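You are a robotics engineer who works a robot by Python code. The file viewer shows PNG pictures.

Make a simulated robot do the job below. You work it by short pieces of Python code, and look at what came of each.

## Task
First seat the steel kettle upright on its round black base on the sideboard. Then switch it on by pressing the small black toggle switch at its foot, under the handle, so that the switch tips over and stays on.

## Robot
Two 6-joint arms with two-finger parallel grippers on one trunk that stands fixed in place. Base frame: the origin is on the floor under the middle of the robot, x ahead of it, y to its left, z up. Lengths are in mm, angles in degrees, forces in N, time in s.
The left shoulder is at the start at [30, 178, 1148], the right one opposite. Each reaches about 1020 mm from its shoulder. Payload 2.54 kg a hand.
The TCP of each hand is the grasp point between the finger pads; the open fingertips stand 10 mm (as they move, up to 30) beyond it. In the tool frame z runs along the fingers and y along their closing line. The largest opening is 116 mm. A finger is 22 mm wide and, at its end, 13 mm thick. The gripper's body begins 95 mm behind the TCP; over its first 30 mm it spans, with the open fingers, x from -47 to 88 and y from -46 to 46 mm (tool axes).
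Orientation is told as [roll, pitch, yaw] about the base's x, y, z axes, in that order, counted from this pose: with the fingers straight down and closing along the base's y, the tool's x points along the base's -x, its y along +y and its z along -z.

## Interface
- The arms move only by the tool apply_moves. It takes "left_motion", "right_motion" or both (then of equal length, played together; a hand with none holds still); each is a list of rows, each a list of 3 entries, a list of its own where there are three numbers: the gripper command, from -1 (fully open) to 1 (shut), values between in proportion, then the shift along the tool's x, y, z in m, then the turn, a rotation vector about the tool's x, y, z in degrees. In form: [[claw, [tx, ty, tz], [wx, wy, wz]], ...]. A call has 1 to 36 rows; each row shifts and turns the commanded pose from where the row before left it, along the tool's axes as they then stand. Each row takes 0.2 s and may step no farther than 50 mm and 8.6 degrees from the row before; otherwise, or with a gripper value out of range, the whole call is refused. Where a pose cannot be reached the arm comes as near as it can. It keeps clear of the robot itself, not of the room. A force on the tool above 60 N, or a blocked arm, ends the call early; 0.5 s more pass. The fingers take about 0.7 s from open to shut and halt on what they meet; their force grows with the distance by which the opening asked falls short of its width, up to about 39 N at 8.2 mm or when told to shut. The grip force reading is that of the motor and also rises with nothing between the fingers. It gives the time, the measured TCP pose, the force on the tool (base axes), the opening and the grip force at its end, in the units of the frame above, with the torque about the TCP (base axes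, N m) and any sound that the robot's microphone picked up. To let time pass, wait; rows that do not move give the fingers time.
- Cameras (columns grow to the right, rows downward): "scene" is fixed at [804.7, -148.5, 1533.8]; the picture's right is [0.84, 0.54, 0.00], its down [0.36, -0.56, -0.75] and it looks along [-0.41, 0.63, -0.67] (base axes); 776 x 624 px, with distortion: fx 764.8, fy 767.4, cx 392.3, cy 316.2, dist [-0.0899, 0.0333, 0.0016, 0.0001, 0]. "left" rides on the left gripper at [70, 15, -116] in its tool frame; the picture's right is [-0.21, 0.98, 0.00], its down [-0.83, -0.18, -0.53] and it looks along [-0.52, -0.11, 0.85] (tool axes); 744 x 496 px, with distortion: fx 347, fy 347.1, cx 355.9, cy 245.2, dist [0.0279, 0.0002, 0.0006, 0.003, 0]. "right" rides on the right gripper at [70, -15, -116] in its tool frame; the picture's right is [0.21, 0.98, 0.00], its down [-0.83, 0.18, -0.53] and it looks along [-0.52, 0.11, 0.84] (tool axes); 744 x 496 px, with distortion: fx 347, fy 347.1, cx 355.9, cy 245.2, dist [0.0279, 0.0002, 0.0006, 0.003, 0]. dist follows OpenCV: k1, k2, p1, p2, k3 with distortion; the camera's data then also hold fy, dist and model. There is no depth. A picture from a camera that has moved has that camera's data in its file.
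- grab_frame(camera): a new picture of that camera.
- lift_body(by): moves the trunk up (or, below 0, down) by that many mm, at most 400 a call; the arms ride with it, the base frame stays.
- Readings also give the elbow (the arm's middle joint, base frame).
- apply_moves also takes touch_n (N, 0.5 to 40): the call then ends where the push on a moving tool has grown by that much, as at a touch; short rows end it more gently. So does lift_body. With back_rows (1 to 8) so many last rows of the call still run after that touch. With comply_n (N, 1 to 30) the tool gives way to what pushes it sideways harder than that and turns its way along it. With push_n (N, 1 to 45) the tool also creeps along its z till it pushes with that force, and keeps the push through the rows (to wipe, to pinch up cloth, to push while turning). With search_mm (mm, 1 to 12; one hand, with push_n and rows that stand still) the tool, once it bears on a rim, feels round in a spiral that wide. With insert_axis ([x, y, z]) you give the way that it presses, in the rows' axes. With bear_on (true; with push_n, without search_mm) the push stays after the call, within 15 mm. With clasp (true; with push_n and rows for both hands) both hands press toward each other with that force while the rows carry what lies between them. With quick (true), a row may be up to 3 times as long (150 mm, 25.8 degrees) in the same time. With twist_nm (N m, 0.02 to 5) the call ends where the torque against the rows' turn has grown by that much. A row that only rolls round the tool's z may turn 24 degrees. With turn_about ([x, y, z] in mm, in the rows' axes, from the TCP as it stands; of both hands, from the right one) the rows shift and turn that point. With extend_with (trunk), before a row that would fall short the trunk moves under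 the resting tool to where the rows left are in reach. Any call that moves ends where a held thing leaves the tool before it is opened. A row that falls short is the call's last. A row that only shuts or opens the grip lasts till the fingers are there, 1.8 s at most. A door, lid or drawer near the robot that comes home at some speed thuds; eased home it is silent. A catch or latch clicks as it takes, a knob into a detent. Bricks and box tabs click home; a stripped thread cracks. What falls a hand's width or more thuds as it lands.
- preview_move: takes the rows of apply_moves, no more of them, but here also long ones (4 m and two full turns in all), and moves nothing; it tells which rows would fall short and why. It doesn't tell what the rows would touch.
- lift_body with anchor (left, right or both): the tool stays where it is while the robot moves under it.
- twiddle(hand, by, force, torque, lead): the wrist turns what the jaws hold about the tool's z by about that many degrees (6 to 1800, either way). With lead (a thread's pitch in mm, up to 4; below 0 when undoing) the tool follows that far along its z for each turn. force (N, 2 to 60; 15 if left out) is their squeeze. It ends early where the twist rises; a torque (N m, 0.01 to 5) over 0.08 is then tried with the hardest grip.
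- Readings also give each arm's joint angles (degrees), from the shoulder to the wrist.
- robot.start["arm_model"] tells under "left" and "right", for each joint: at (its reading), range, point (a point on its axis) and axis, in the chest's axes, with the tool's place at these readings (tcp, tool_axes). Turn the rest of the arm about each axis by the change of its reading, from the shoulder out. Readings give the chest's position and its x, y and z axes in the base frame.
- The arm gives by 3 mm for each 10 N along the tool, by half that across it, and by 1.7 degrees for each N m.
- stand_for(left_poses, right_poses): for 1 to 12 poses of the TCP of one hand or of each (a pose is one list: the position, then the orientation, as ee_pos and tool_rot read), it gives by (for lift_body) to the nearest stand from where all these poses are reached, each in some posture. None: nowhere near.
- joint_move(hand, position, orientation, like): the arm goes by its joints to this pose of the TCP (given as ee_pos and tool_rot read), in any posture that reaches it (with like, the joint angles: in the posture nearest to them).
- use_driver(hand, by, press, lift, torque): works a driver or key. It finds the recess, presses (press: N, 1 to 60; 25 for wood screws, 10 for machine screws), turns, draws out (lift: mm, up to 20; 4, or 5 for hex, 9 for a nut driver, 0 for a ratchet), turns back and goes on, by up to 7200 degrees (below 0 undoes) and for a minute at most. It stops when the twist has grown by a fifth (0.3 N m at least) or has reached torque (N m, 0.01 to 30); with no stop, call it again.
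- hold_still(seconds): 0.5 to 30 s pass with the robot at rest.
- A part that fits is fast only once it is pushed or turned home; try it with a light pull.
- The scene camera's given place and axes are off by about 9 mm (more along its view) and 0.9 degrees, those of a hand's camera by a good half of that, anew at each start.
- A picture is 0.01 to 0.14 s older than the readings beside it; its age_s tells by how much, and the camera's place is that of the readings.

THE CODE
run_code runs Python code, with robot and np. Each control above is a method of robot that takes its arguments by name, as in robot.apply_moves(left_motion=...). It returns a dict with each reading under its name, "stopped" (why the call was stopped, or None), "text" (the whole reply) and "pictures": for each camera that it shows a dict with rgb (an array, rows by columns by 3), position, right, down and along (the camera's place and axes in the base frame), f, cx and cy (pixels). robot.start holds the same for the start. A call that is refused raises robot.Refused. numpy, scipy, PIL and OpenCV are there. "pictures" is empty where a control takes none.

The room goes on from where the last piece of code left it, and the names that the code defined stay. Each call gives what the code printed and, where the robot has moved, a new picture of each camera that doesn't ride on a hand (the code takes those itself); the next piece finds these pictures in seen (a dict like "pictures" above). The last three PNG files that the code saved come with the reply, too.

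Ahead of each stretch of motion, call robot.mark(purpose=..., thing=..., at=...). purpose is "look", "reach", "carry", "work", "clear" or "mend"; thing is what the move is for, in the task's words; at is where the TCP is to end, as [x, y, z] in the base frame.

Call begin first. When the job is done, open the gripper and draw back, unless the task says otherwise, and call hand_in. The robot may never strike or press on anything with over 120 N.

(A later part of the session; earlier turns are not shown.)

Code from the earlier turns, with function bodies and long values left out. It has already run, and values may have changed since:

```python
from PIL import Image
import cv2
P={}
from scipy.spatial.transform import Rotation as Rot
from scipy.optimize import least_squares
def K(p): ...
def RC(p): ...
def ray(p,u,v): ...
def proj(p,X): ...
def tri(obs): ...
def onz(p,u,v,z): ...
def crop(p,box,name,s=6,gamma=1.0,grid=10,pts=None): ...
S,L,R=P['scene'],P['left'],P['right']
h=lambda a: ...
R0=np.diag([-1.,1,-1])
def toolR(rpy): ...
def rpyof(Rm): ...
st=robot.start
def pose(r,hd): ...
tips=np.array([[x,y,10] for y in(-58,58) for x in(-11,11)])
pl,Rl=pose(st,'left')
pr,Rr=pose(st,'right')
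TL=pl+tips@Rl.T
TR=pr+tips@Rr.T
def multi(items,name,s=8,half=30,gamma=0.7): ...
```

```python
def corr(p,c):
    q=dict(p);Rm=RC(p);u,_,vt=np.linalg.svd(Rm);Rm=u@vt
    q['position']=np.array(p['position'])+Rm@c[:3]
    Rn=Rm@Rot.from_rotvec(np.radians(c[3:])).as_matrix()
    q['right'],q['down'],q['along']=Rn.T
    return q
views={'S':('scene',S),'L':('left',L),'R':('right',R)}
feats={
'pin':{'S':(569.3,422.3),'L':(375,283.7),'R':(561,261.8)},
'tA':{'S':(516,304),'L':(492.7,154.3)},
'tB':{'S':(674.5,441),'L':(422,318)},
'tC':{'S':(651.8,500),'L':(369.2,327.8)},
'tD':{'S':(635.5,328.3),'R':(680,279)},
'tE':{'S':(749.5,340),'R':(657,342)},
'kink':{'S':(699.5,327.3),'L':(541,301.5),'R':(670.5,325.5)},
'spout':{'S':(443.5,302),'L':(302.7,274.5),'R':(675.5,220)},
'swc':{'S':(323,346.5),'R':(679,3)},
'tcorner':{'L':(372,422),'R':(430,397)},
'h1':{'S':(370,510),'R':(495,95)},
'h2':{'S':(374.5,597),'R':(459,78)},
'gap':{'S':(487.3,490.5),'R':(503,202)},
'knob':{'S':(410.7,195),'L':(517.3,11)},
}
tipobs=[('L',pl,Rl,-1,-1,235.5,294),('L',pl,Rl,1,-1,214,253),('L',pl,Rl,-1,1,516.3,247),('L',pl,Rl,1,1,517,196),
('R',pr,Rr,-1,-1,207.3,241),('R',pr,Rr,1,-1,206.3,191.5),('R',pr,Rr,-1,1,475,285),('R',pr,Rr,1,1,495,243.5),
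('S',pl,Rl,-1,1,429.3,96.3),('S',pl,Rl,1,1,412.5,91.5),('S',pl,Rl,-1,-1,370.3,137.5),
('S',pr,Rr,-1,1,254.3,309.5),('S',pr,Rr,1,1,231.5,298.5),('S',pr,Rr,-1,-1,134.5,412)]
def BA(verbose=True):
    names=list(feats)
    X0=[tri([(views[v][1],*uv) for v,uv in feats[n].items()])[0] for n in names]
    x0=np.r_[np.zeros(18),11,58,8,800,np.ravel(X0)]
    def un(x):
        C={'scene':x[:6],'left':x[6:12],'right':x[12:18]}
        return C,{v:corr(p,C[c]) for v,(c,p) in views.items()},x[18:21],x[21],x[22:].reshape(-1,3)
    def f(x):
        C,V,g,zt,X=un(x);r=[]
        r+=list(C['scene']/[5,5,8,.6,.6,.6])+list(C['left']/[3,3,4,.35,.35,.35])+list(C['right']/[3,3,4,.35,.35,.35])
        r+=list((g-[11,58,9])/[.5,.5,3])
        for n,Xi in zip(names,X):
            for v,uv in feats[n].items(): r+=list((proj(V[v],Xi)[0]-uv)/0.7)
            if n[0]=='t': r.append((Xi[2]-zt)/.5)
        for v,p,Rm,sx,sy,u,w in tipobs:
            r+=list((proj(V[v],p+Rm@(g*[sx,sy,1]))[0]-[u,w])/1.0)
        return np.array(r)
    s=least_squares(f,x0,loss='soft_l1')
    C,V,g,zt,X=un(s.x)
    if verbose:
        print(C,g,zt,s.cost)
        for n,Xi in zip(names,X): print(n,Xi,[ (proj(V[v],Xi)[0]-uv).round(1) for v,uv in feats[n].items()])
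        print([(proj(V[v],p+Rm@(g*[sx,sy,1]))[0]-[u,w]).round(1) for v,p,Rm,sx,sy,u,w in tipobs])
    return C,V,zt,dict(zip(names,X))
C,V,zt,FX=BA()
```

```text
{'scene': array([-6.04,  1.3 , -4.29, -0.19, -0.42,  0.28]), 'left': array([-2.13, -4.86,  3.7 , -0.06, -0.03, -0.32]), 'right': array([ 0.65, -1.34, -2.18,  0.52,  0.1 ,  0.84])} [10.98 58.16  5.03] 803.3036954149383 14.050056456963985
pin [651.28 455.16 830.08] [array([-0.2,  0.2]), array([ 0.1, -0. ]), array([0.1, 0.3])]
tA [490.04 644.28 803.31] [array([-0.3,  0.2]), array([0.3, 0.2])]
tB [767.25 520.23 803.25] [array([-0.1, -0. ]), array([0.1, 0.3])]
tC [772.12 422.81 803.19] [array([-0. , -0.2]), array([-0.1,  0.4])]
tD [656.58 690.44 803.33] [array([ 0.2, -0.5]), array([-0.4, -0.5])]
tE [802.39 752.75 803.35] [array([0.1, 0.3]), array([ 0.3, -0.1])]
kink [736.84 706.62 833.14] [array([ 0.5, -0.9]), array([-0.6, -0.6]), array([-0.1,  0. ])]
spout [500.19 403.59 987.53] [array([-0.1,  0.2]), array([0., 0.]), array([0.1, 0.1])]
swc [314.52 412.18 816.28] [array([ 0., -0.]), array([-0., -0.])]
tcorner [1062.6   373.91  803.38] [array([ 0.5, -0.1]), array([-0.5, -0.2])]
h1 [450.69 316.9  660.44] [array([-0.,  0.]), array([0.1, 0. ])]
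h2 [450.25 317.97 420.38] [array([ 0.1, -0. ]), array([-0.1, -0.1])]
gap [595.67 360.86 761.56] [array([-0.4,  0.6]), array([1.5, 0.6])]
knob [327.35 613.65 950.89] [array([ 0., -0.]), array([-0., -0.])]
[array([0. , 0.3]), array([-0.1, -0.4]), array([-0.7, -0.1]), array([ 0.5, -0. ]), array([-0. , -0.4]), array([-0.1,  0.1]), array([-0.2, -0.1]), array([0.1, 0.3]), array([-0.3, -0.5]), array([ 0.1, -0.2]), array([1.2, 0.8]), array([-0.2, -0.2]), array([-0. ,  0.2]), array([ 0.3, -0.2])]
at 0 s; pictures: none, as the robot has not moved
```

```python
Sc,Lc,Rc=V['S'],V['L'],V['R']
def cp(box,s,pts): return [(box[0]+x/s-.5,box[1]+y/s-.5) for x,y in pts]
def fitcirc(obs,x0,fixz=None):
    def f(x):
        r=[]
        z=x[2] if fixz is None else fixz
        for p,pts in obs:
            for u,v in pts: r.append(np.linalg.norm(onz(p,u,v,z)[:2]-x[:2])-x[3])
        return r
    s=least_squares(f,x0);return s.x,np.abs(s.fun).max()
ringS=cp((290,220),5,[(331,262),(360,325),(430,368),(520,386),(620,373),(690,322),(710,270),(680,205),(610,163),(380,183)])
ringL=cp((210,20),5,[(121,960),(160,850),(250,772),(350,753),(470,785),(580,875),(629,1000),(600,1105),(420,1198),(250,1160),(160,1080)])
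ringR=cp((540,0),5,[(750,880),(780,780),(860,685),(1000,580),(790,970),(900,1018),(1000,1015)])
print('ring',fitcirc([(Sc,ringS),(Lc,ringL),(Rc,ringR)],[430,410,1000,45]))
botS=cp((290,220),5,[(290,945),(380,1000),(480,1020),(570,1021),(660,1003),(740,952)])
botR=cp((540,0),5,[(60,660),(75,570),(130,445),(230,345),(310,293),(440,238)])
botL=cp((210,20),5,[(570,365),(660,415),(720,475),(770,565)])
print('steel bottom',fitcirc([(Sc,botS),(Lc,botL),(Rc,botR)],[430,410,820,75]))
b2S=cp((290,220),5,[(300,990),(380,1040),(520,1067),(640,1050),(740,1000),(800,925)])
b2R=cp((540,0),5,[(34,640),(55,530),(125,410),(240,310)])
print('bottom',fitcirc([(Sc,b2S),(Rc,b2R)],[430,410,805,75],805))
baS=cp((480,240),4,[(87,750),(130,650),(220,592),(320,572),(450,595),(560,680),(620,810)])
baL=cp((300,110),4,[(104,660),(140,752),(220,808),(300,821),(400,800),(470,740),(501,650)])
baR=cp((470,170),4,[(565,290),(540,370),(480,435),(430,468)])
print('base',fitcirc([(Sc,baS),(Lc,baL),(Rc,baR)],[650,455,820,80]))
```

```text
ring (array([432.56, 409.14, 997.53,  42.73]), np.float64(2.872322325921793))
steel bottom (array([431.07, 408.98, 820.84,  74.47]), np.float64(1.5210513386312812))
bottom (array([ 431.78,  409.88, 1808.35,   74.9 ]), np.float64(0.9059829724720743))
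base (array([652.01, 455.77, 815.41,  79.41]), np.float64(2.1309988344405753))
at 0 s; pictures: none, as the robot has not moved
```

```python
kc=np.array([431.8,409.3,0]);ang=np.radians(175)
er=np.array([np.cos(ang),np.sin(ang),0]);et=np.array([-np.sin(ang),np.cos(ang),0]);ez=np.array([0,0,1.])
def rect(p,o,e1,e2,r1,r2,s=4,gamma=.55,step=20):
    a=np.arange(r1[0],r1[1],1/s);b=np.arange(r2[1],r2[0],-1/s)
    A,B=np.meshgrid(a,b);X=o+A[...,None]*e1+B[...,None]*e2
    uv=proj(p,X.reshape(-1,3)).reshape(A.shape+(2,)).astype(np.float32)
    im=cv2.remap(p['rgb'],uv[...,0],uv[...,1],cv2.INTER_CUBIC)
    im=((im/255.)**gamma*255).astype(np.uint8);ov=im.copy()
    for x in range(int(np.ceil(r1[0]/step)*step),int(r1[1]),step):
        X_=int((x-r1[0])*s);cv2.line(ov,(X_,0),(X_,im.shape[0]),(255,255,0),1);cv2.putText(im,str(x),(X_+2,12),0,.4,(255,255,0),1)
    for y in range(int(np.ceil(r2[0]/step)*step),int(r2[1]),step):
        Y_=int((r2[1]-y)*s);cv2.line(ov,(0,Y_),(im.shape[1],Y_),(255,255,0),1);cv2.putText(im,str(y),(2,Y_-2),0,.4,(255,255,0),1)
    return cv2.addWeighted(im,.8,ov,.2,0)
a=rect(Sc,kc,er,ez,(20,180),(790,1040));b=rect(Rc,kc,er,ez,(20,180),(790,1040))
Image.fromarray(np.hstack([a,b])).save('a.png')
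Image.fromarray(rect(Lc,kc+ez*995,er,et,(-90,170),(-90,90))).save('b.png')
```

```text
at 0 s; pictures: a.png, b.png
```

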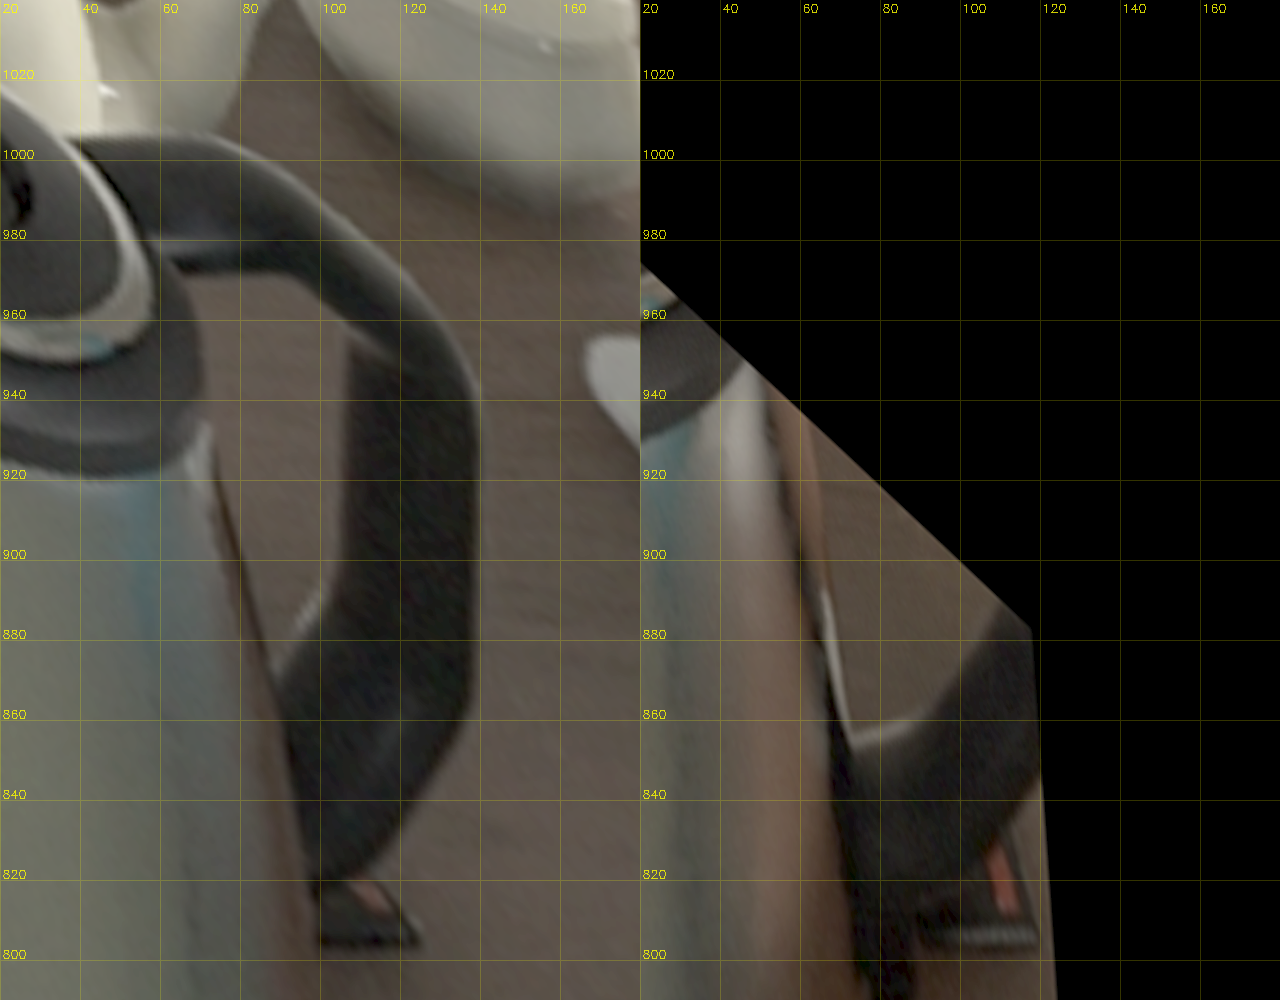

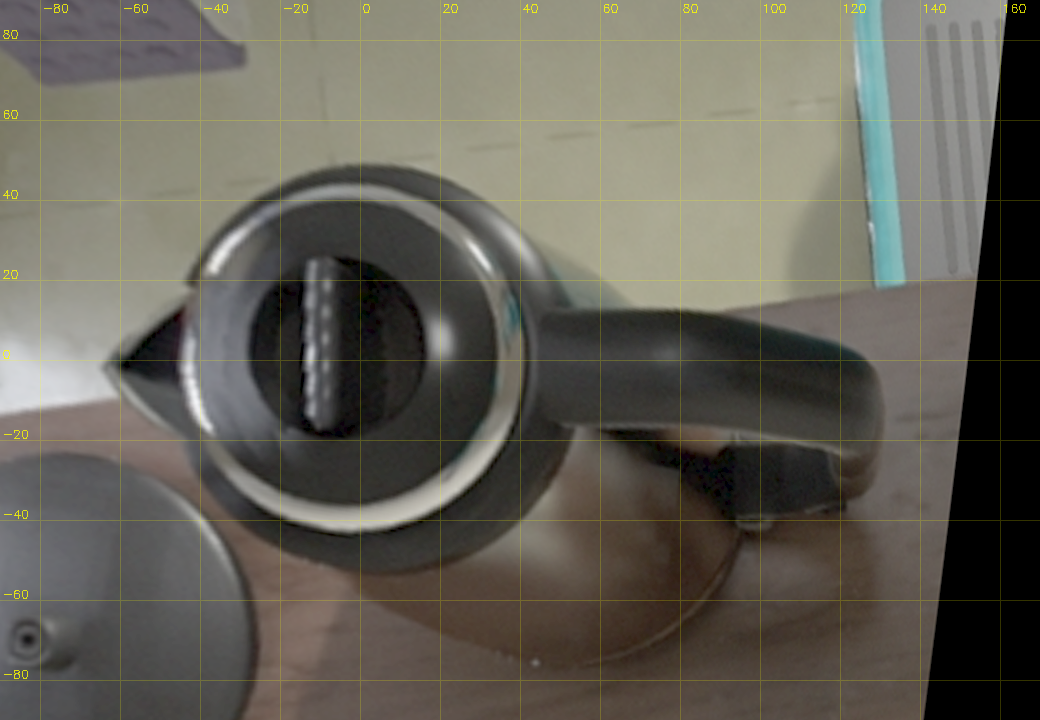

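```python
def circ(c,r,z,n=120):
    a=np.linspace(0,2*np.pi,n);return np.c_[c[0]+r*np.cos(a),c[1]+r*np.sin(a),np.full(n,z)]
cS=cp((290,220),5,[(300,365),(340,415),(400,448),(480,467),(560,465),(620,452)])
cR=cp((540,0),5,[(617,880),(635,780),(700,670),(790,580),(890,510),(1000,460)])
cL=cp((210,20),5,[(430,668),(520,700),(600,760),(660,845),(684,940)])
x,e=fitcirc([(Sc,cS),(Lc,cL),(Rc,cR)],[430,410,975,52]);print(x,e)
pts=np.vstack([circ(x,x[3],x[2]),circ(x,x[3]-1,x[2]+9),circ(kc,74.5,821)])
crop(S,(290,220,470,445),'a.png',5,0.55,pts=proj(Sc,pts))
crop(L,(210,20,390,290),'b.png',5,0.5,pts=proj(Lc,pts))
crop(R,(540,0,744,230),'c.png',5,0.5,pts=proj(Rc,pts))
q=onz(Lc,298,48,818);print(q,(q-kc)@er,(q-kc)@et)
```

```text
[431.49 409.09 981.25  52.37] 0.5124028182198117
[317.43 430.01 818.  ] 115.74031759958775 -10.662401597042578
at 0 s; pictures: a.png, b.png, c.png
```

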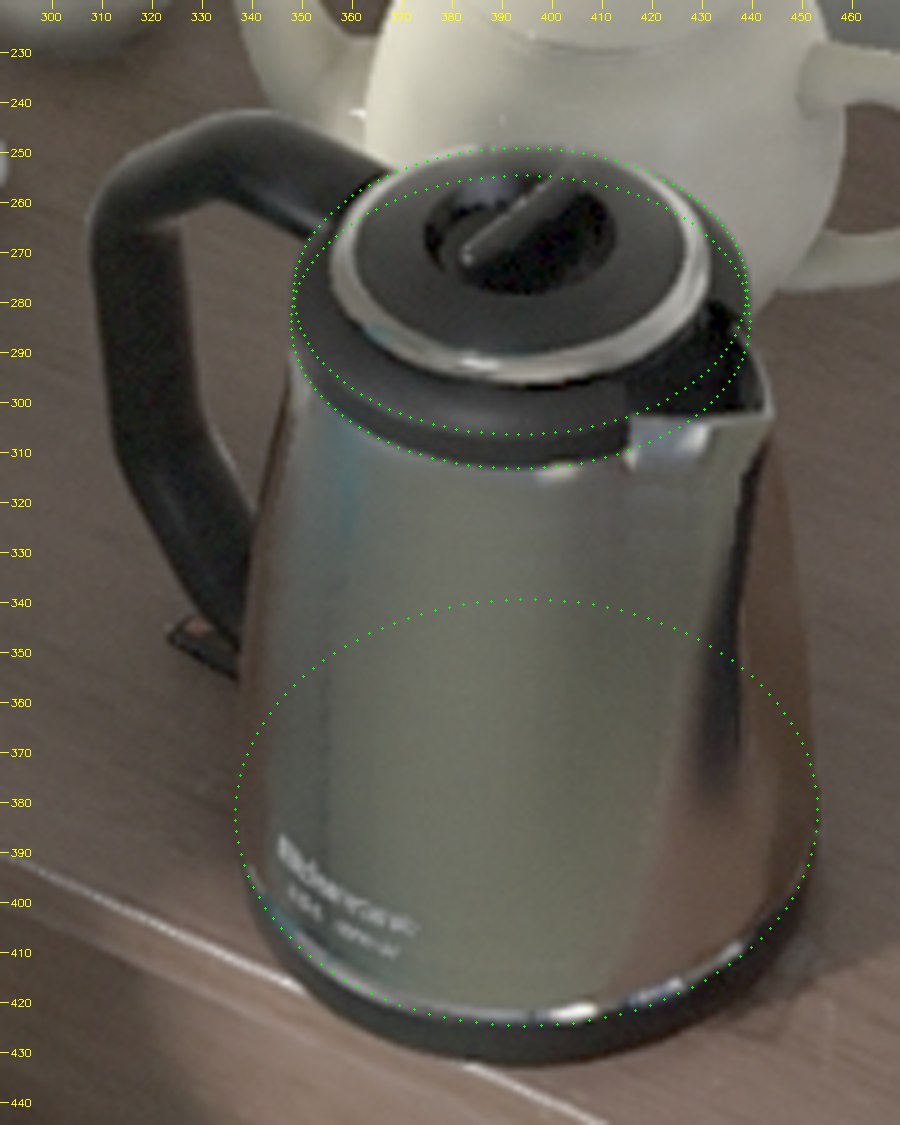

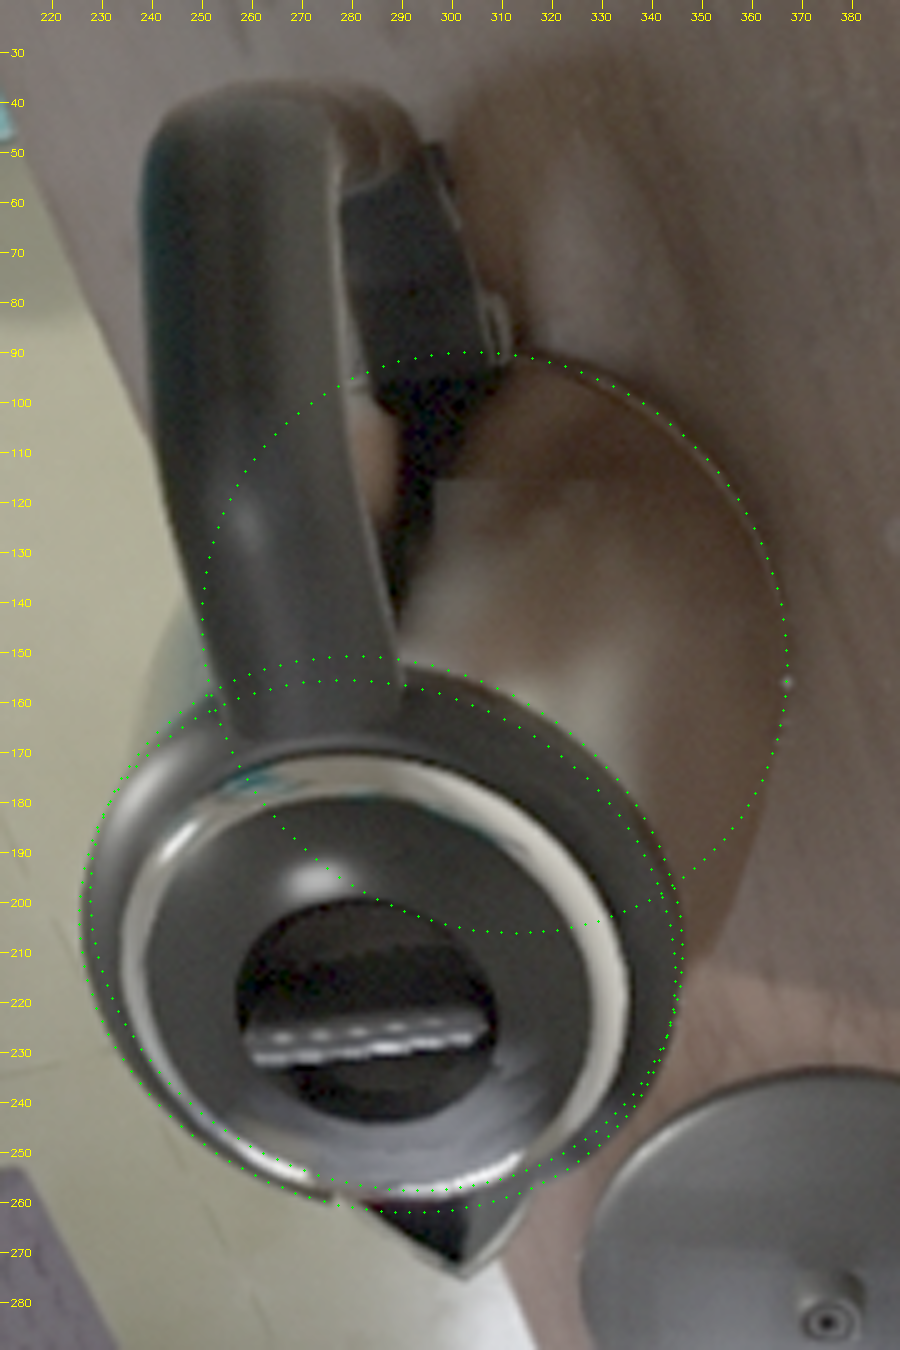

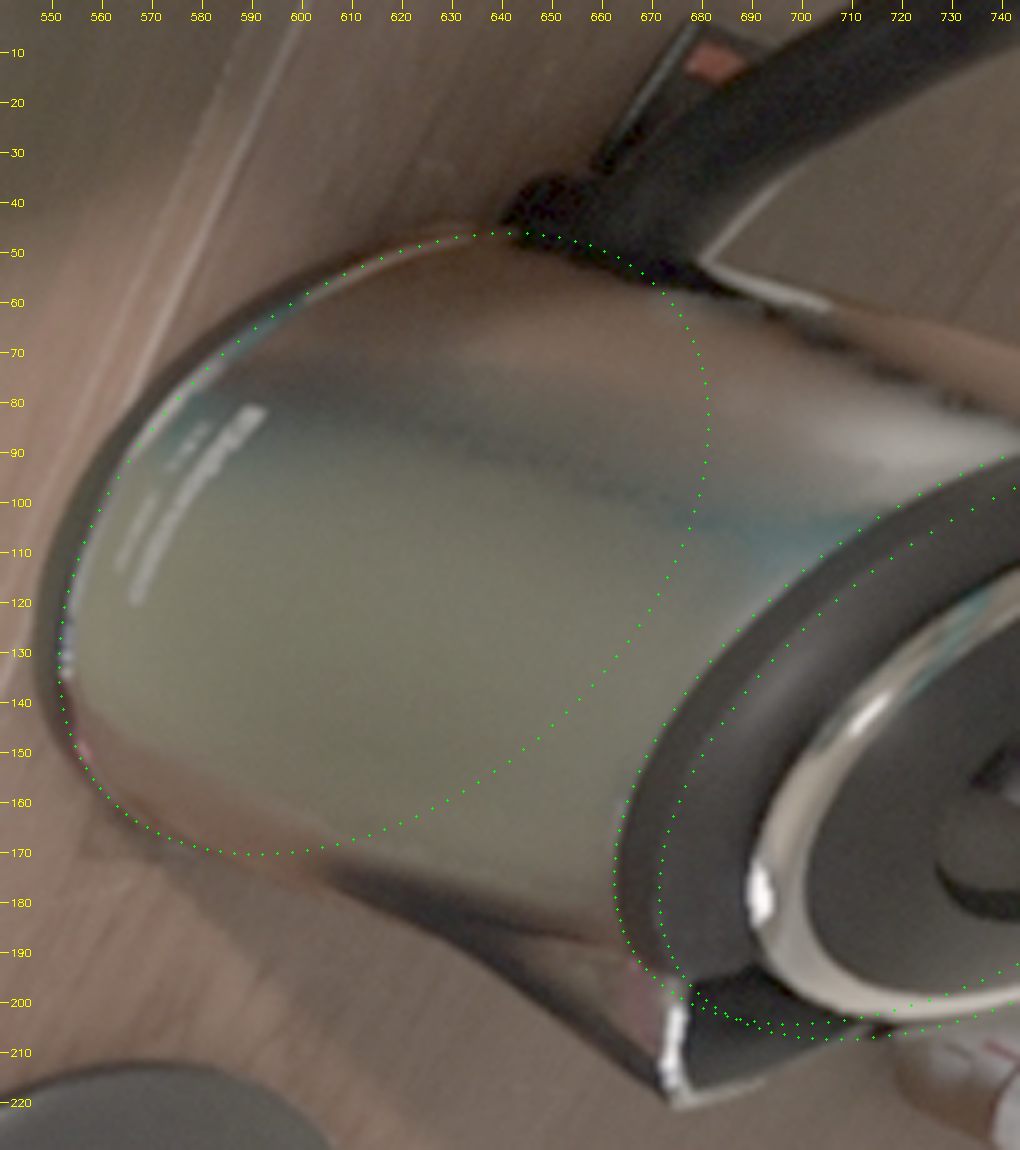

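```python
from scipy.spatial.transform import Slerp
from scipy.interpolate import BSpline
def spline(ctrl,n,ease=True):
    ctrl=np.array(ctrl,float);k=min(3,len(ctrl)-1)
    t=np.r_[np.zeros(k),np.linspace(0,1,len(ctrl)-k+1),np.ones(k)]
    u=np.linspace(0,1,600);X=BSpline(t,ctrl,k)(u)
    s=np.r_[0,np.cumsum(np.linalg.norm(np.diff(X,axis=0),axis=1))];s/=s[-1]
    w=np.linspace(0,1,n+1)[1:]
    if ease: w=w*w*(3-2*w)
    return np.stack([np.interp(w,s,X[:,i]) for i in range(3)],1),w
def rows_from(p0,Rm0,ps,Rs,gs):
    rows=[];p,Rm=np.array(p0,float),Rm0
    gs=np.broadcast_to(gs,len(ps))
    for q,Rq,g in zip(ps,Rs,gs):
        rows.append([float(g),(Rm.T@(q-p)/1000).tolist(),np.degrees(Rot.from_matrix(Rm.T@Rq).as_rotvec()).tolist()])
        p,Rm=q,Rq
    return rows
def path(p0,Rm0,ctrl,R1,n,g,rw=(0,1),ease=True):
    ps,w=spline([p0]+list(ctrl),n,ease)
    Rs=Slerp([0,1],Rot.from_matrix([Rm0,R1]))(np.clip((w-rw[0])/(rw[1]-rw[0]),0,1)).as_matrix()
    return rows_from(p0,Rm0,ps,Rs,g(w) if callable(g) else g)
def show(r,hd='left'):
    print('stopped',r['stopped'],'t',r['t'])
    for k in ['ee_pos','tool_rot','wrist_force','moment','gripper_width','grasp_force','joint angles']: print(' ',k,r[hd+'_'+k])
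    for ln in r['text'].split('\n'):
        if not ln.startswith(('left_','right_','chest a','t:','trunk')): print(' >',ln)
def cam(c): 
    p=robot.grab_frame(camera=c)['pictures'][c];return p,corr(p,C[c])
print(toolR([0,-40,15]))
print(robot.stand_for(left_poses=[[431.6,409.2,980,0,0,-5],[651.5,455.3,1030,0,0,15],[651.5,455.3,992,0,0,15],[525,421,838,0,-40,15],[470,407,950,0,-40,15]])['text'])
rows=path(pl,Rl,[[425,420,1105],[431.6,409.2,1065],[431.6,409.2,1030]],toolR([0,0,-5]),8,-1)
print(robot.preview_move(left_motion=rows)['text'])
ps=np.array([[431.6,409.2,980],[651.5,455.3,1030],[651.5,455.3,992],[651.5,455.3,1070],[480,409,1060],[465,405,920],[525,421,838]])
Rs=[toolR(a) for a in [[0,0,-5],[0,0,15],[0,0,15],[0,0,15],[0,-25,15],[0,-40,15],[0,-40,15]]]
print(robot.preview_move(left_motion=rows_from(pl,Rl,ps,Rs,-1))['text'])
```

```text
[[-0.74 -0.26  0.62]
 [-0.2   0.97  0.17]
 [-0.64  0.   -0.77]]
by: -100.0
every row is in reach
left hand would fall short: row 6, 7 (row 6: joint 3 at its end (1 is at the shoulder); short by 21.0 mm and 2.0 degrees; the last pose is in reach with the trunk moved by -100.0 mm; with extend_with the robot looks for a place from which the rows are in reach)
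at 0 s; pictures: scene
```

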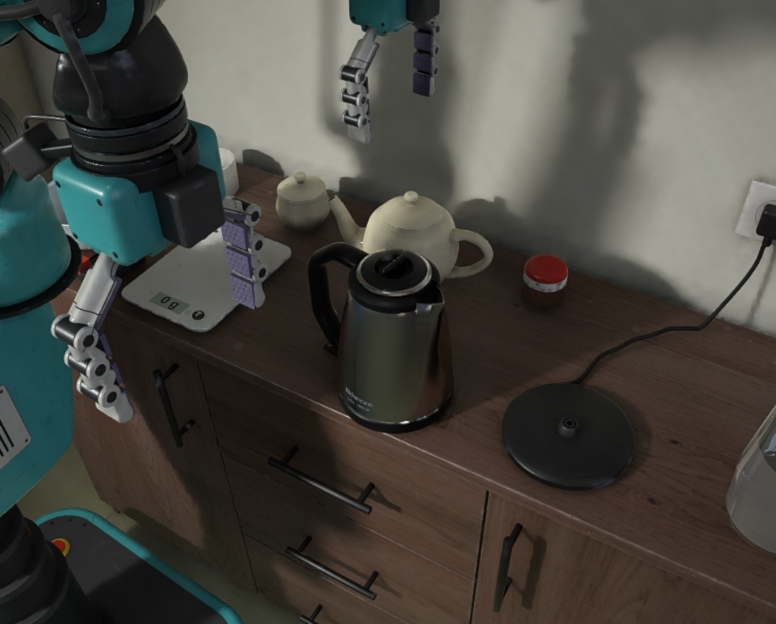

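```python
robot.mark(purpose='reach',thing='steel kettle',at=[431.6,409.2,980])
rows=path(pl,Rl,[[431.6,409.2,1152]],toolR([0,0,-5]),4,-1)
r=robot.apply_moves(left_motion=rows);show(r)
r=robot.lift_body(by=-120);show(r);print(r['chest position'],r['right_ee_pos'])
L1,L1c=cam('left');S1,S1c=cam('scene');R1,R1c=cam('right')
r1=r
pts=np.vstack([circ(x,x[3],x[2]),circ(kc,74.5,821),circ([652,455.8],79.4,815.4),[FX['pin']]])
crop(L1,(0,0,744,496),'a.png',2,0.6,50,pts=proj(L1c,pts))
crop(R1,(0,0,744,496),'b.png',2,0.6,50,pts=proj(R1c,pts))
```

```text
stopped None t 2.1
  ee_pos [430.7, 409.5, 1154.2]
  tool_rot [-0.2, 0.1, -5.1]
  wrist_force [0.4, 0.1, 0.1]
  moment [0.03, -0.01, 0.01]
  gripper_width 115.9
  grasp_force 0.1
  joint angles [30.0, 7.8, 0.0, 107.3, 0.1, 90.1, -35.0]
 > left joints allow a turn about the tool's z of: [130.0, -200.0]
 > chest position: [3.3, 2.1, 1146.2]
stopped None t 4.3
  ee_pos [431.1, 409.4, 1033.8]
  tool_rot [-0.2, 0.1, -5.1]
  wrist_force [0.1, 0.6, -0.8]
  moment [-0.01, 0.0, 0.03]
  gripper_width 115.9
  grasp_force 0.1
  joint angles [30.0, 7.8, 0.0, 107.1, 0.1, 90.1, -34.9]
 > chest position: [2.3, 1.4, 1026.3]
[2.3, 1.4, 1026.3] [476.8, 77.8, 1056.4]
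at 4 s; pictures: scene, a.png, b.png
```

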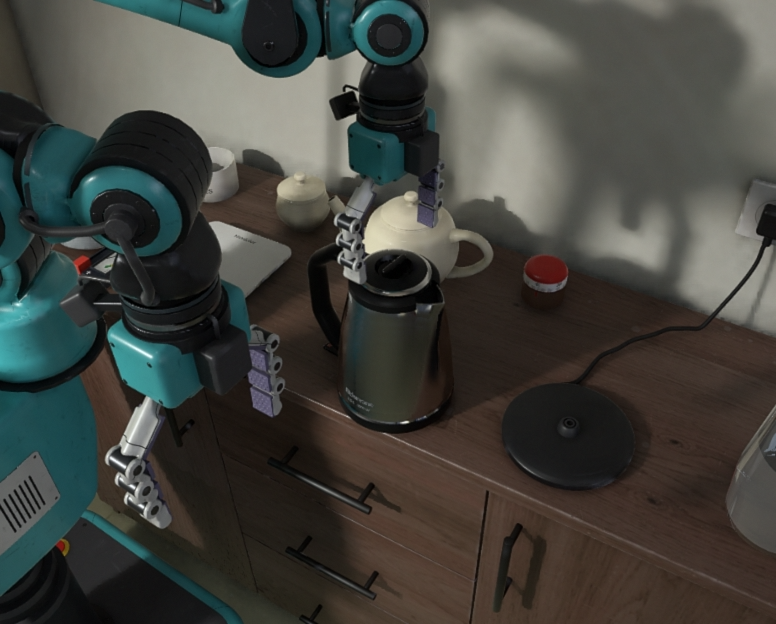

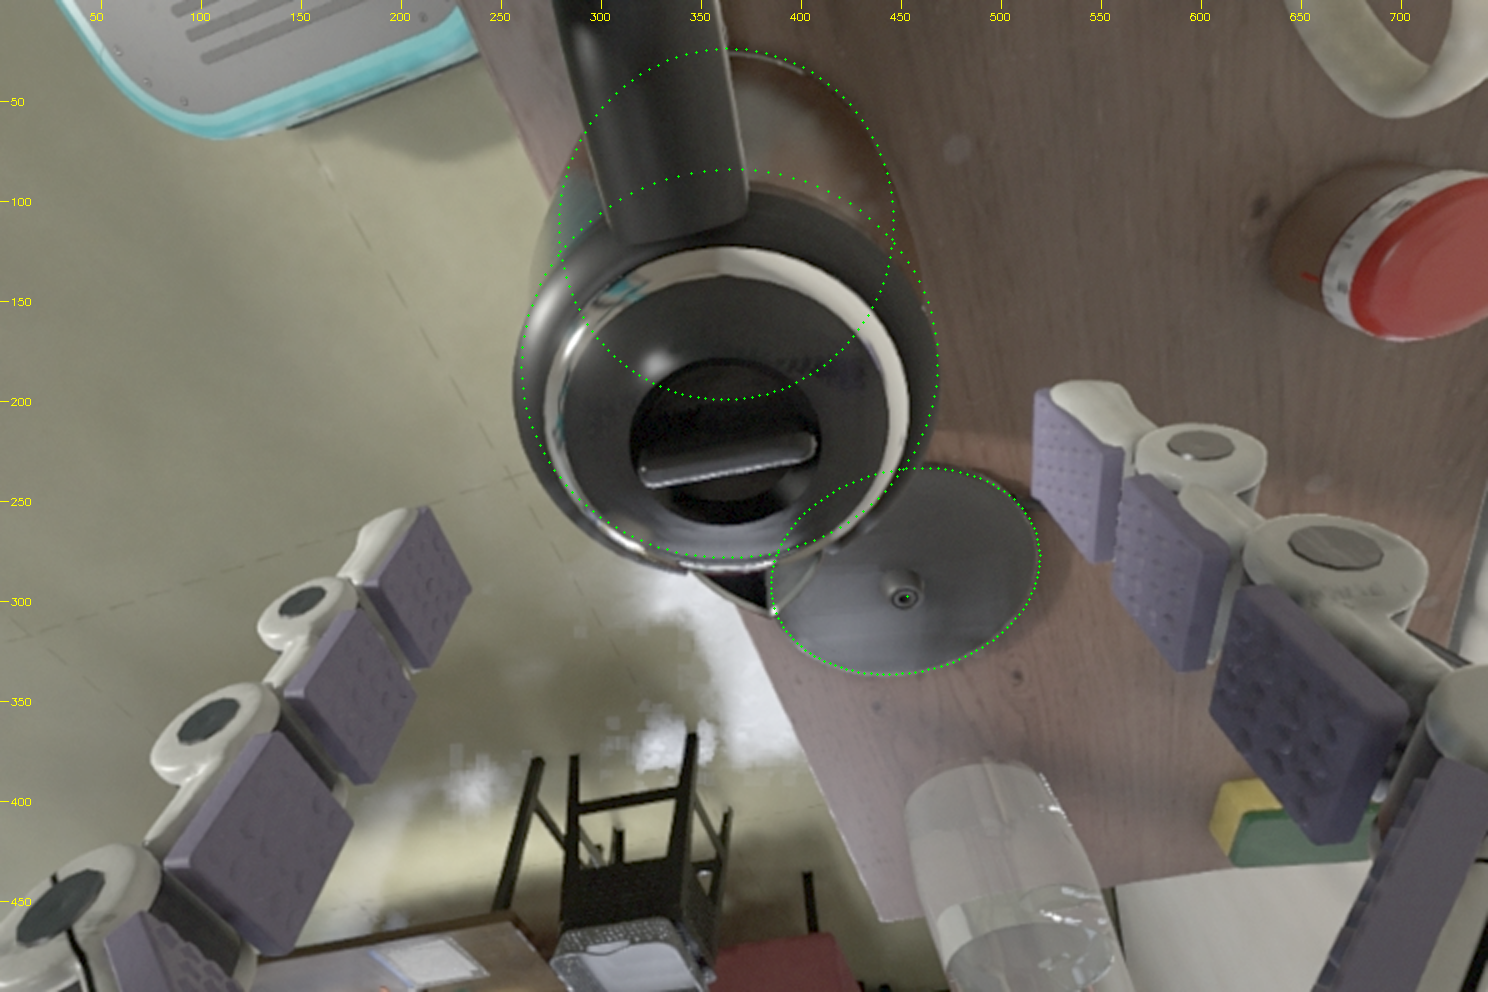

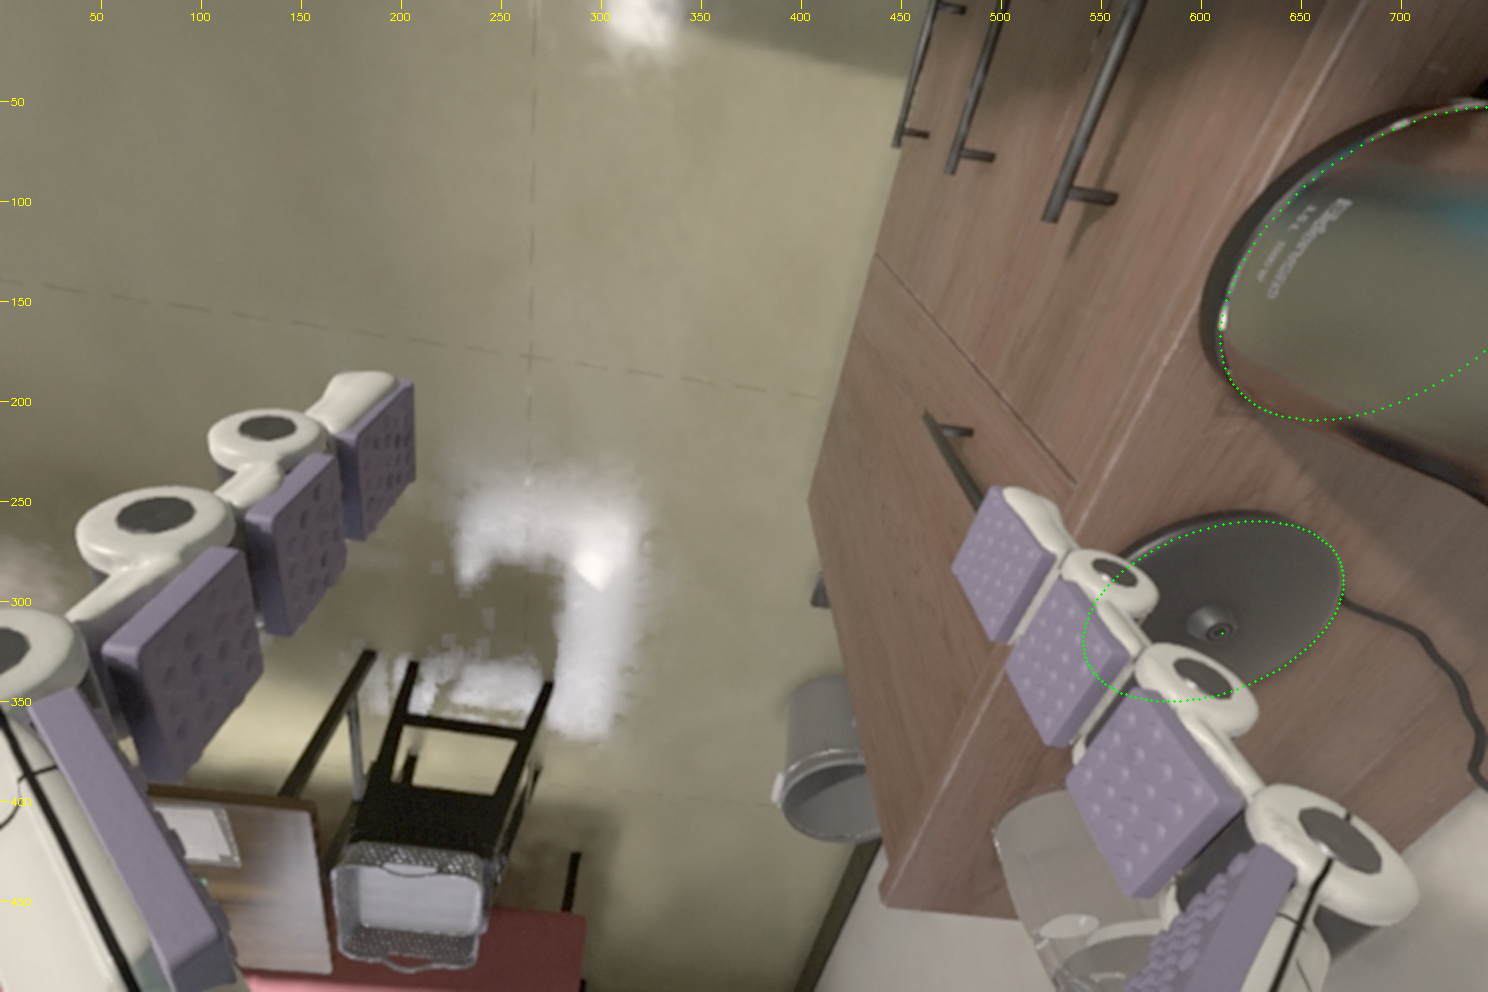

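```python
views['L1']=('left',L1);views['R1']=('right',R1)
feats['pin']['L1']=(h(904),h(598));feats['pin']['R1']=(h(1218),h(631))
feats['tA']['L1']=(h(1261),h(206));feats['tB']['L1']=(h(1018),h(676));feats['tC']['L1']=(h(877),h(707))
feats['tD']['L1']=(h(1315),h(485));feats['spout']['L1']=(h(772),h(616));feats['tcorner']['L1']=(h(882),h(922))
feats['h1']['R1']=(h(1050),h(219));feats['h2']['R1']=(h(950),h(173));feats['gap']['R1']=(h(1075),h(483))
C2,V2,zt2,FX2=BA()
cL1=cp((0,0),2,[(770,182),(820,200),(870,233),(910,278),(937,350),(513,380),(530,460),(580,530)])
for VV in (L1c,V2['L1']):
    print(fitcirc([(VV,cL1[:6])],[430,410,981,52],981.3))
print(fitcirc([(V2['S'],cS),(V2['L'],cL),(V2['R'],cR),(V2['L1'],cL1[:5])],[430,410,975,52]))
crop(L1,(240,60,500,320),'a.png',4,0.55,20,pts=cL1)
```

```text
{'scene': array([-3.46,  0.2 , -7.82, -0.38, -0.57,  0.34]), 'left': array([-1.7 , -5.73,  3.44, -0.18, -0.19, -0.39]), 'right': array([ 1.52, -2.09, -2.49,  0.39, -0.2 ,  0.81])} [11.07 58.58  5.99] 802.0080650359536 23.20475553912139
pin [653.15 453.53 828.07] [array([-0.2,  0.6]), array([-0.1,  0.1]), array([-0.2,  0.2]), array([ 0. , -0.6]), array([0.5, 0.8])]
tA [491.06 642.91 801.88] [array([-0.3, -0.2]), array([-0.2,  0.8]), array([ 0.2, -0.1])]
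tB [769.36 518.68 801.95] [array([ 0. , -0.2]), array([-0.1,  0.6]), array([-0. , -0.3])]
tC [774.33 420.99 801.95] [array([ 0. , -0.1]), array([-0.3,  0.5]), array([ 0.1, -0.2])]
tD [658.49 686.1  802.15] [array([-0.1,  0.3]), array([-1.3, -0.6]), array([ 0.7, -0. ])]
tE [804.26 750.01 802.06] [array([0.1, 0.4]), array([ 0.3, -0.1])]
kink [739.08 705.9  830.52] [array([ 0.9, -0.7]), array([-1.1, -0.5]), array([ 0.1, -0.2])]
spout [501.43 402.3  987.08] [array([-0.3,  0. ]), array([-0.2,  1. ]), array([0. , 0.7]), array([ 0.1, -0.9])]
swc [316.3  409.18 816.73] [array([ 0.1, -0.2]), array([-0.2, -0.1])]
tcorner [1066.07  372.31  802.06] [array([ 0.6, -0.3]), array([-0.4, -0.4]), array([-0.1,  0.3])]
h1 [451.47 314.55 657.67] [array([-0. ,  0.2]), array([-0.2, -0.7]), array([0.4, 0.6])]
h2 [451.91 313.93 419.57] [array([ 0.3, -0.2]), array([-0.3, -0.5]), array([-0.1,  0.1])]
gap [597.42 358.42 760.4 ] [array([-0.4,  0.8]), array([1.1, 0.6]), array([0.1, 0. ])]
knob [327.19 613.89 948.3 ] [array([ 0., -0.]), array([-0., -0.])]
[array([0.1, 0.1]), array([-0. , -0.5]), array([-0.7,  0.3]), array([0.4, 0.4]), array([ 0.1, -0.6]), array([-0.1,  0. ]), array([-0.2, -0.2]), array([0.1, 0.2]), array([-0.7, -0.8]), array([-0.3, -0.5]), array([0.5, 1. ]), array([-0.1, -0.4]), array([0.1, 0. ]), array([ 0.6, -0.1])]
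(array([ 434.78,  407.04, -165.94,   54.06]), np.float64(0.32665848666370323))
(array([434.15, 407.08, 972.09,  54.03]), np.float64(0.31835719866700884))
(array([432.34, 408.52, 979.71,  52.32]), np.float64(0.8777781869349184))
at 4 s; pictures: a.png
```

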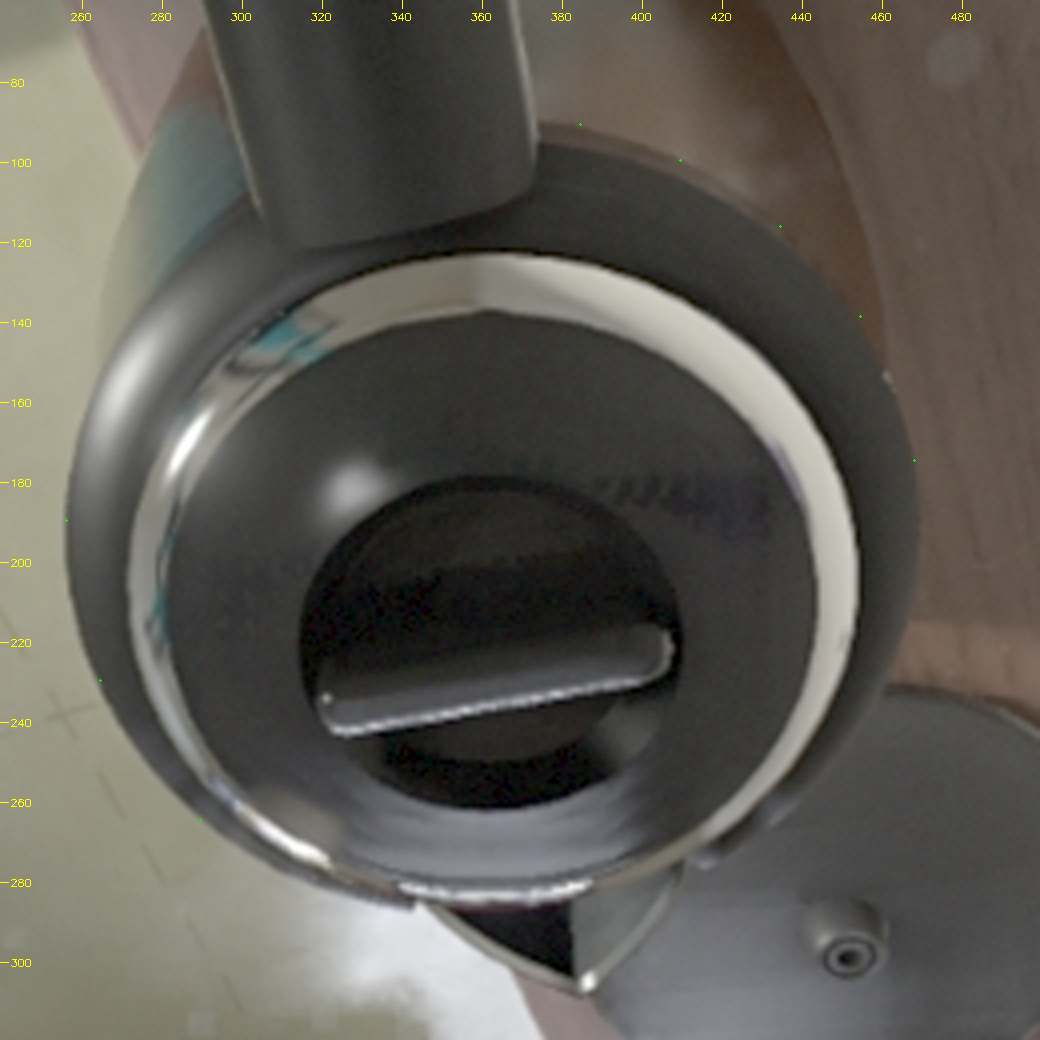

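```python
C=C2
p,Rm=pose(r,'left')
rows=path(p,Rm,[[433,407.9,1015],[433,407.9,1000],[433,407.9,980]],toolR([0,0,-5]),5,-1,ease=False)
r=robot.apply_moves(left_motion=rows,touch_n=6);show(r)
if r['stopped'] is None:
    r=robot.apply_moves(left_motion=[[1,[0,0,0],[0,0,0]]]);show(r)
rg=r
L2,L2c=cam('left');S2,S2c=cam('scene')
crop(L2,(0,0,744,496),'a.png',2,0.6,50)
crop(S2,(290,200,470,445),'b.png',4,0.6,20)
```

```text
stopped None t 6.9
  ee_pos [432.5, 406.8, 978.8]
  tool_rot [0.1, -0.2, -5.0]
  wrist_force [0.3, 0.0, 0.3]
  moment [0.01, 0.03, 0.02]
  gripper_width 115.9
  grasp_force 0.1
  joint angles [29.6, 10.9, 0.0, 116.8, 0.1, 89.6, -34.6]
 > left joints allow a turn about the tool's z of: [130.0, -200.0]
 > chest position: [2.5, 1.4, 1026.2]
stopped None t 7.9
  ee_pos [432.4, 406.8, 980.7]
  tool_rot [0.4, 0.1, -5.1]
  wrist_force [0.1, 3.2, 2.5]
  moment [0.31, -0.06, -0.05]
  gripper_width 104.9
  grasp_force 38.8
  joint angles [29.4, 11.0, 0.0, 116.7, -0.4, 89.7, -34.4]
 > left joints allow a turn about the tool's z of: [130.0, -200.0]
 > chest position: [2.3, 1.6, 1026.2]
at 8 s; pictures: scene, a.png, b.png
```

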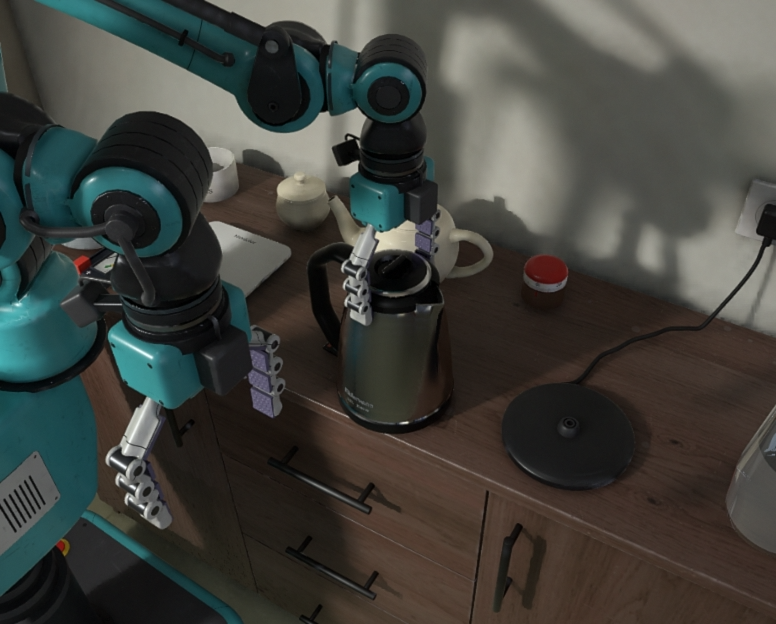

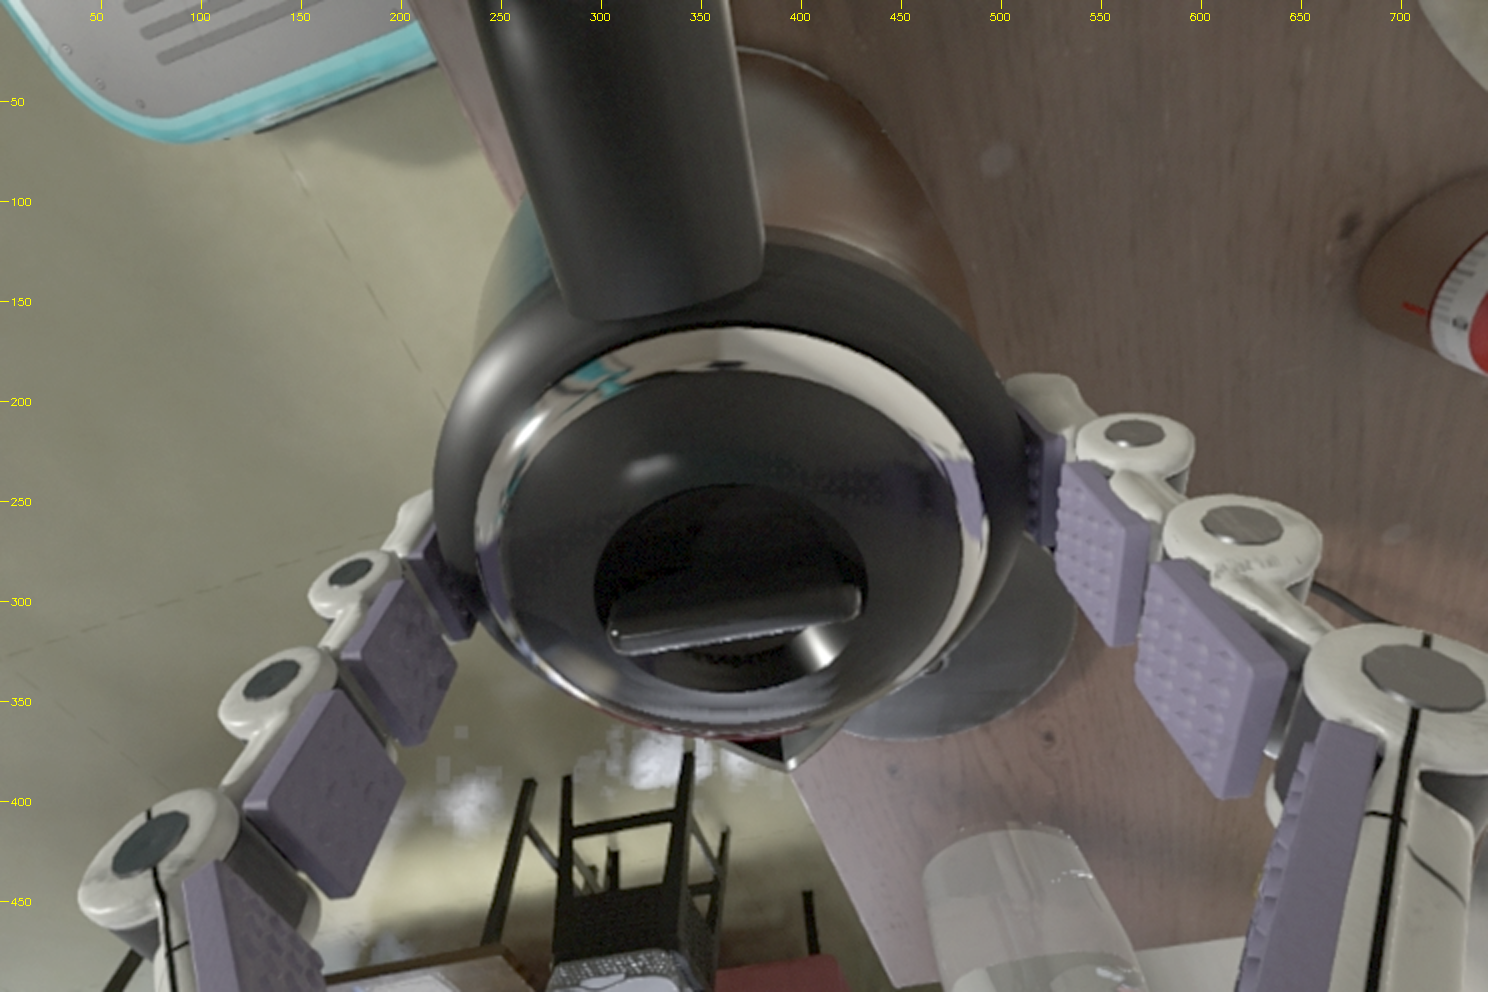

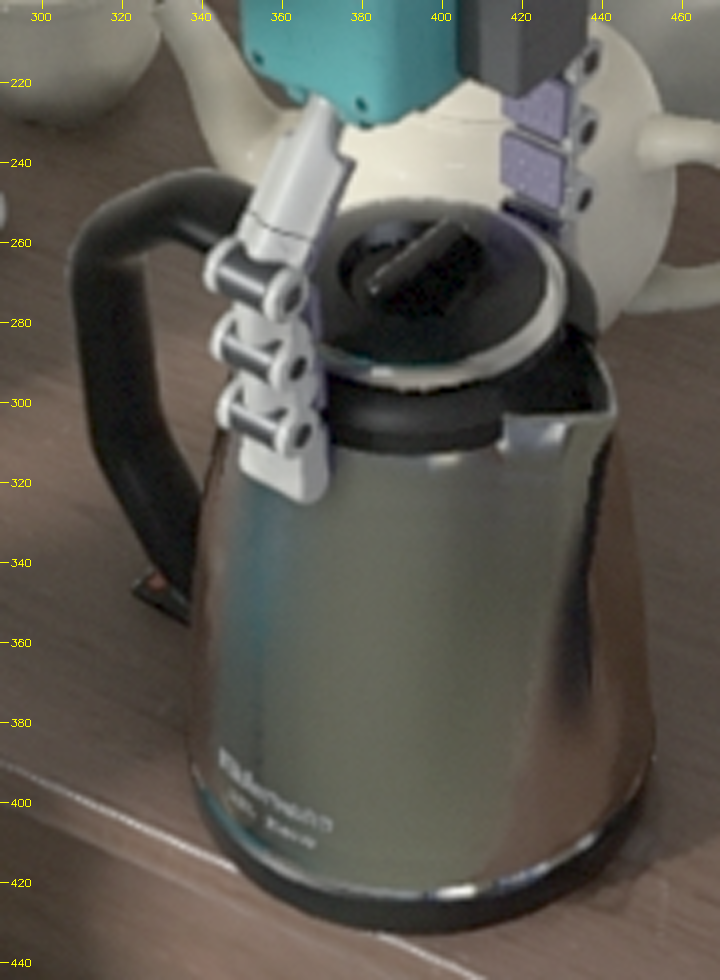

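```python
robot.mark(purpose='carry',thing='steel kettle',at=[653,453.5,992])
p,Rm=pose(r,'left')
rows=path(p,Rm,[p+[0,1,8],p+[0,3,20]],Rm,3,1)
r=robot.apply_moves(left_motion=rows);show(r)
L3,L3c=cam('left');S3,S3c=cam('scene');r3=r
crop(L3,(0,0,744,496),'a.png',2,0.6,50)
crop(S3,(290,200,470,445),'b.png',4,0.6,20)
```

```text
stopped None t 9.0
  ee_pos [435.1, 409.9, 998.1]
  tool_rot [0.3, -0.2, -5.1]
  wrist_force [0.1, -0.2, -11.3]
  moment [-0.04, -0.13, 0.03]
  gripper_width 104.2
  grasp_force 38.7
  joint angles [29.8, 9.8, 0.0, 113.3, -0.2, 89.5, -34.7]
 > left joints allow a turn about the tool's z of: [130.0, -200.0]
 > chest position: [2.9, 1.8, 1026.2]
at 9 s; pictures: scene, a.png, b.png
```

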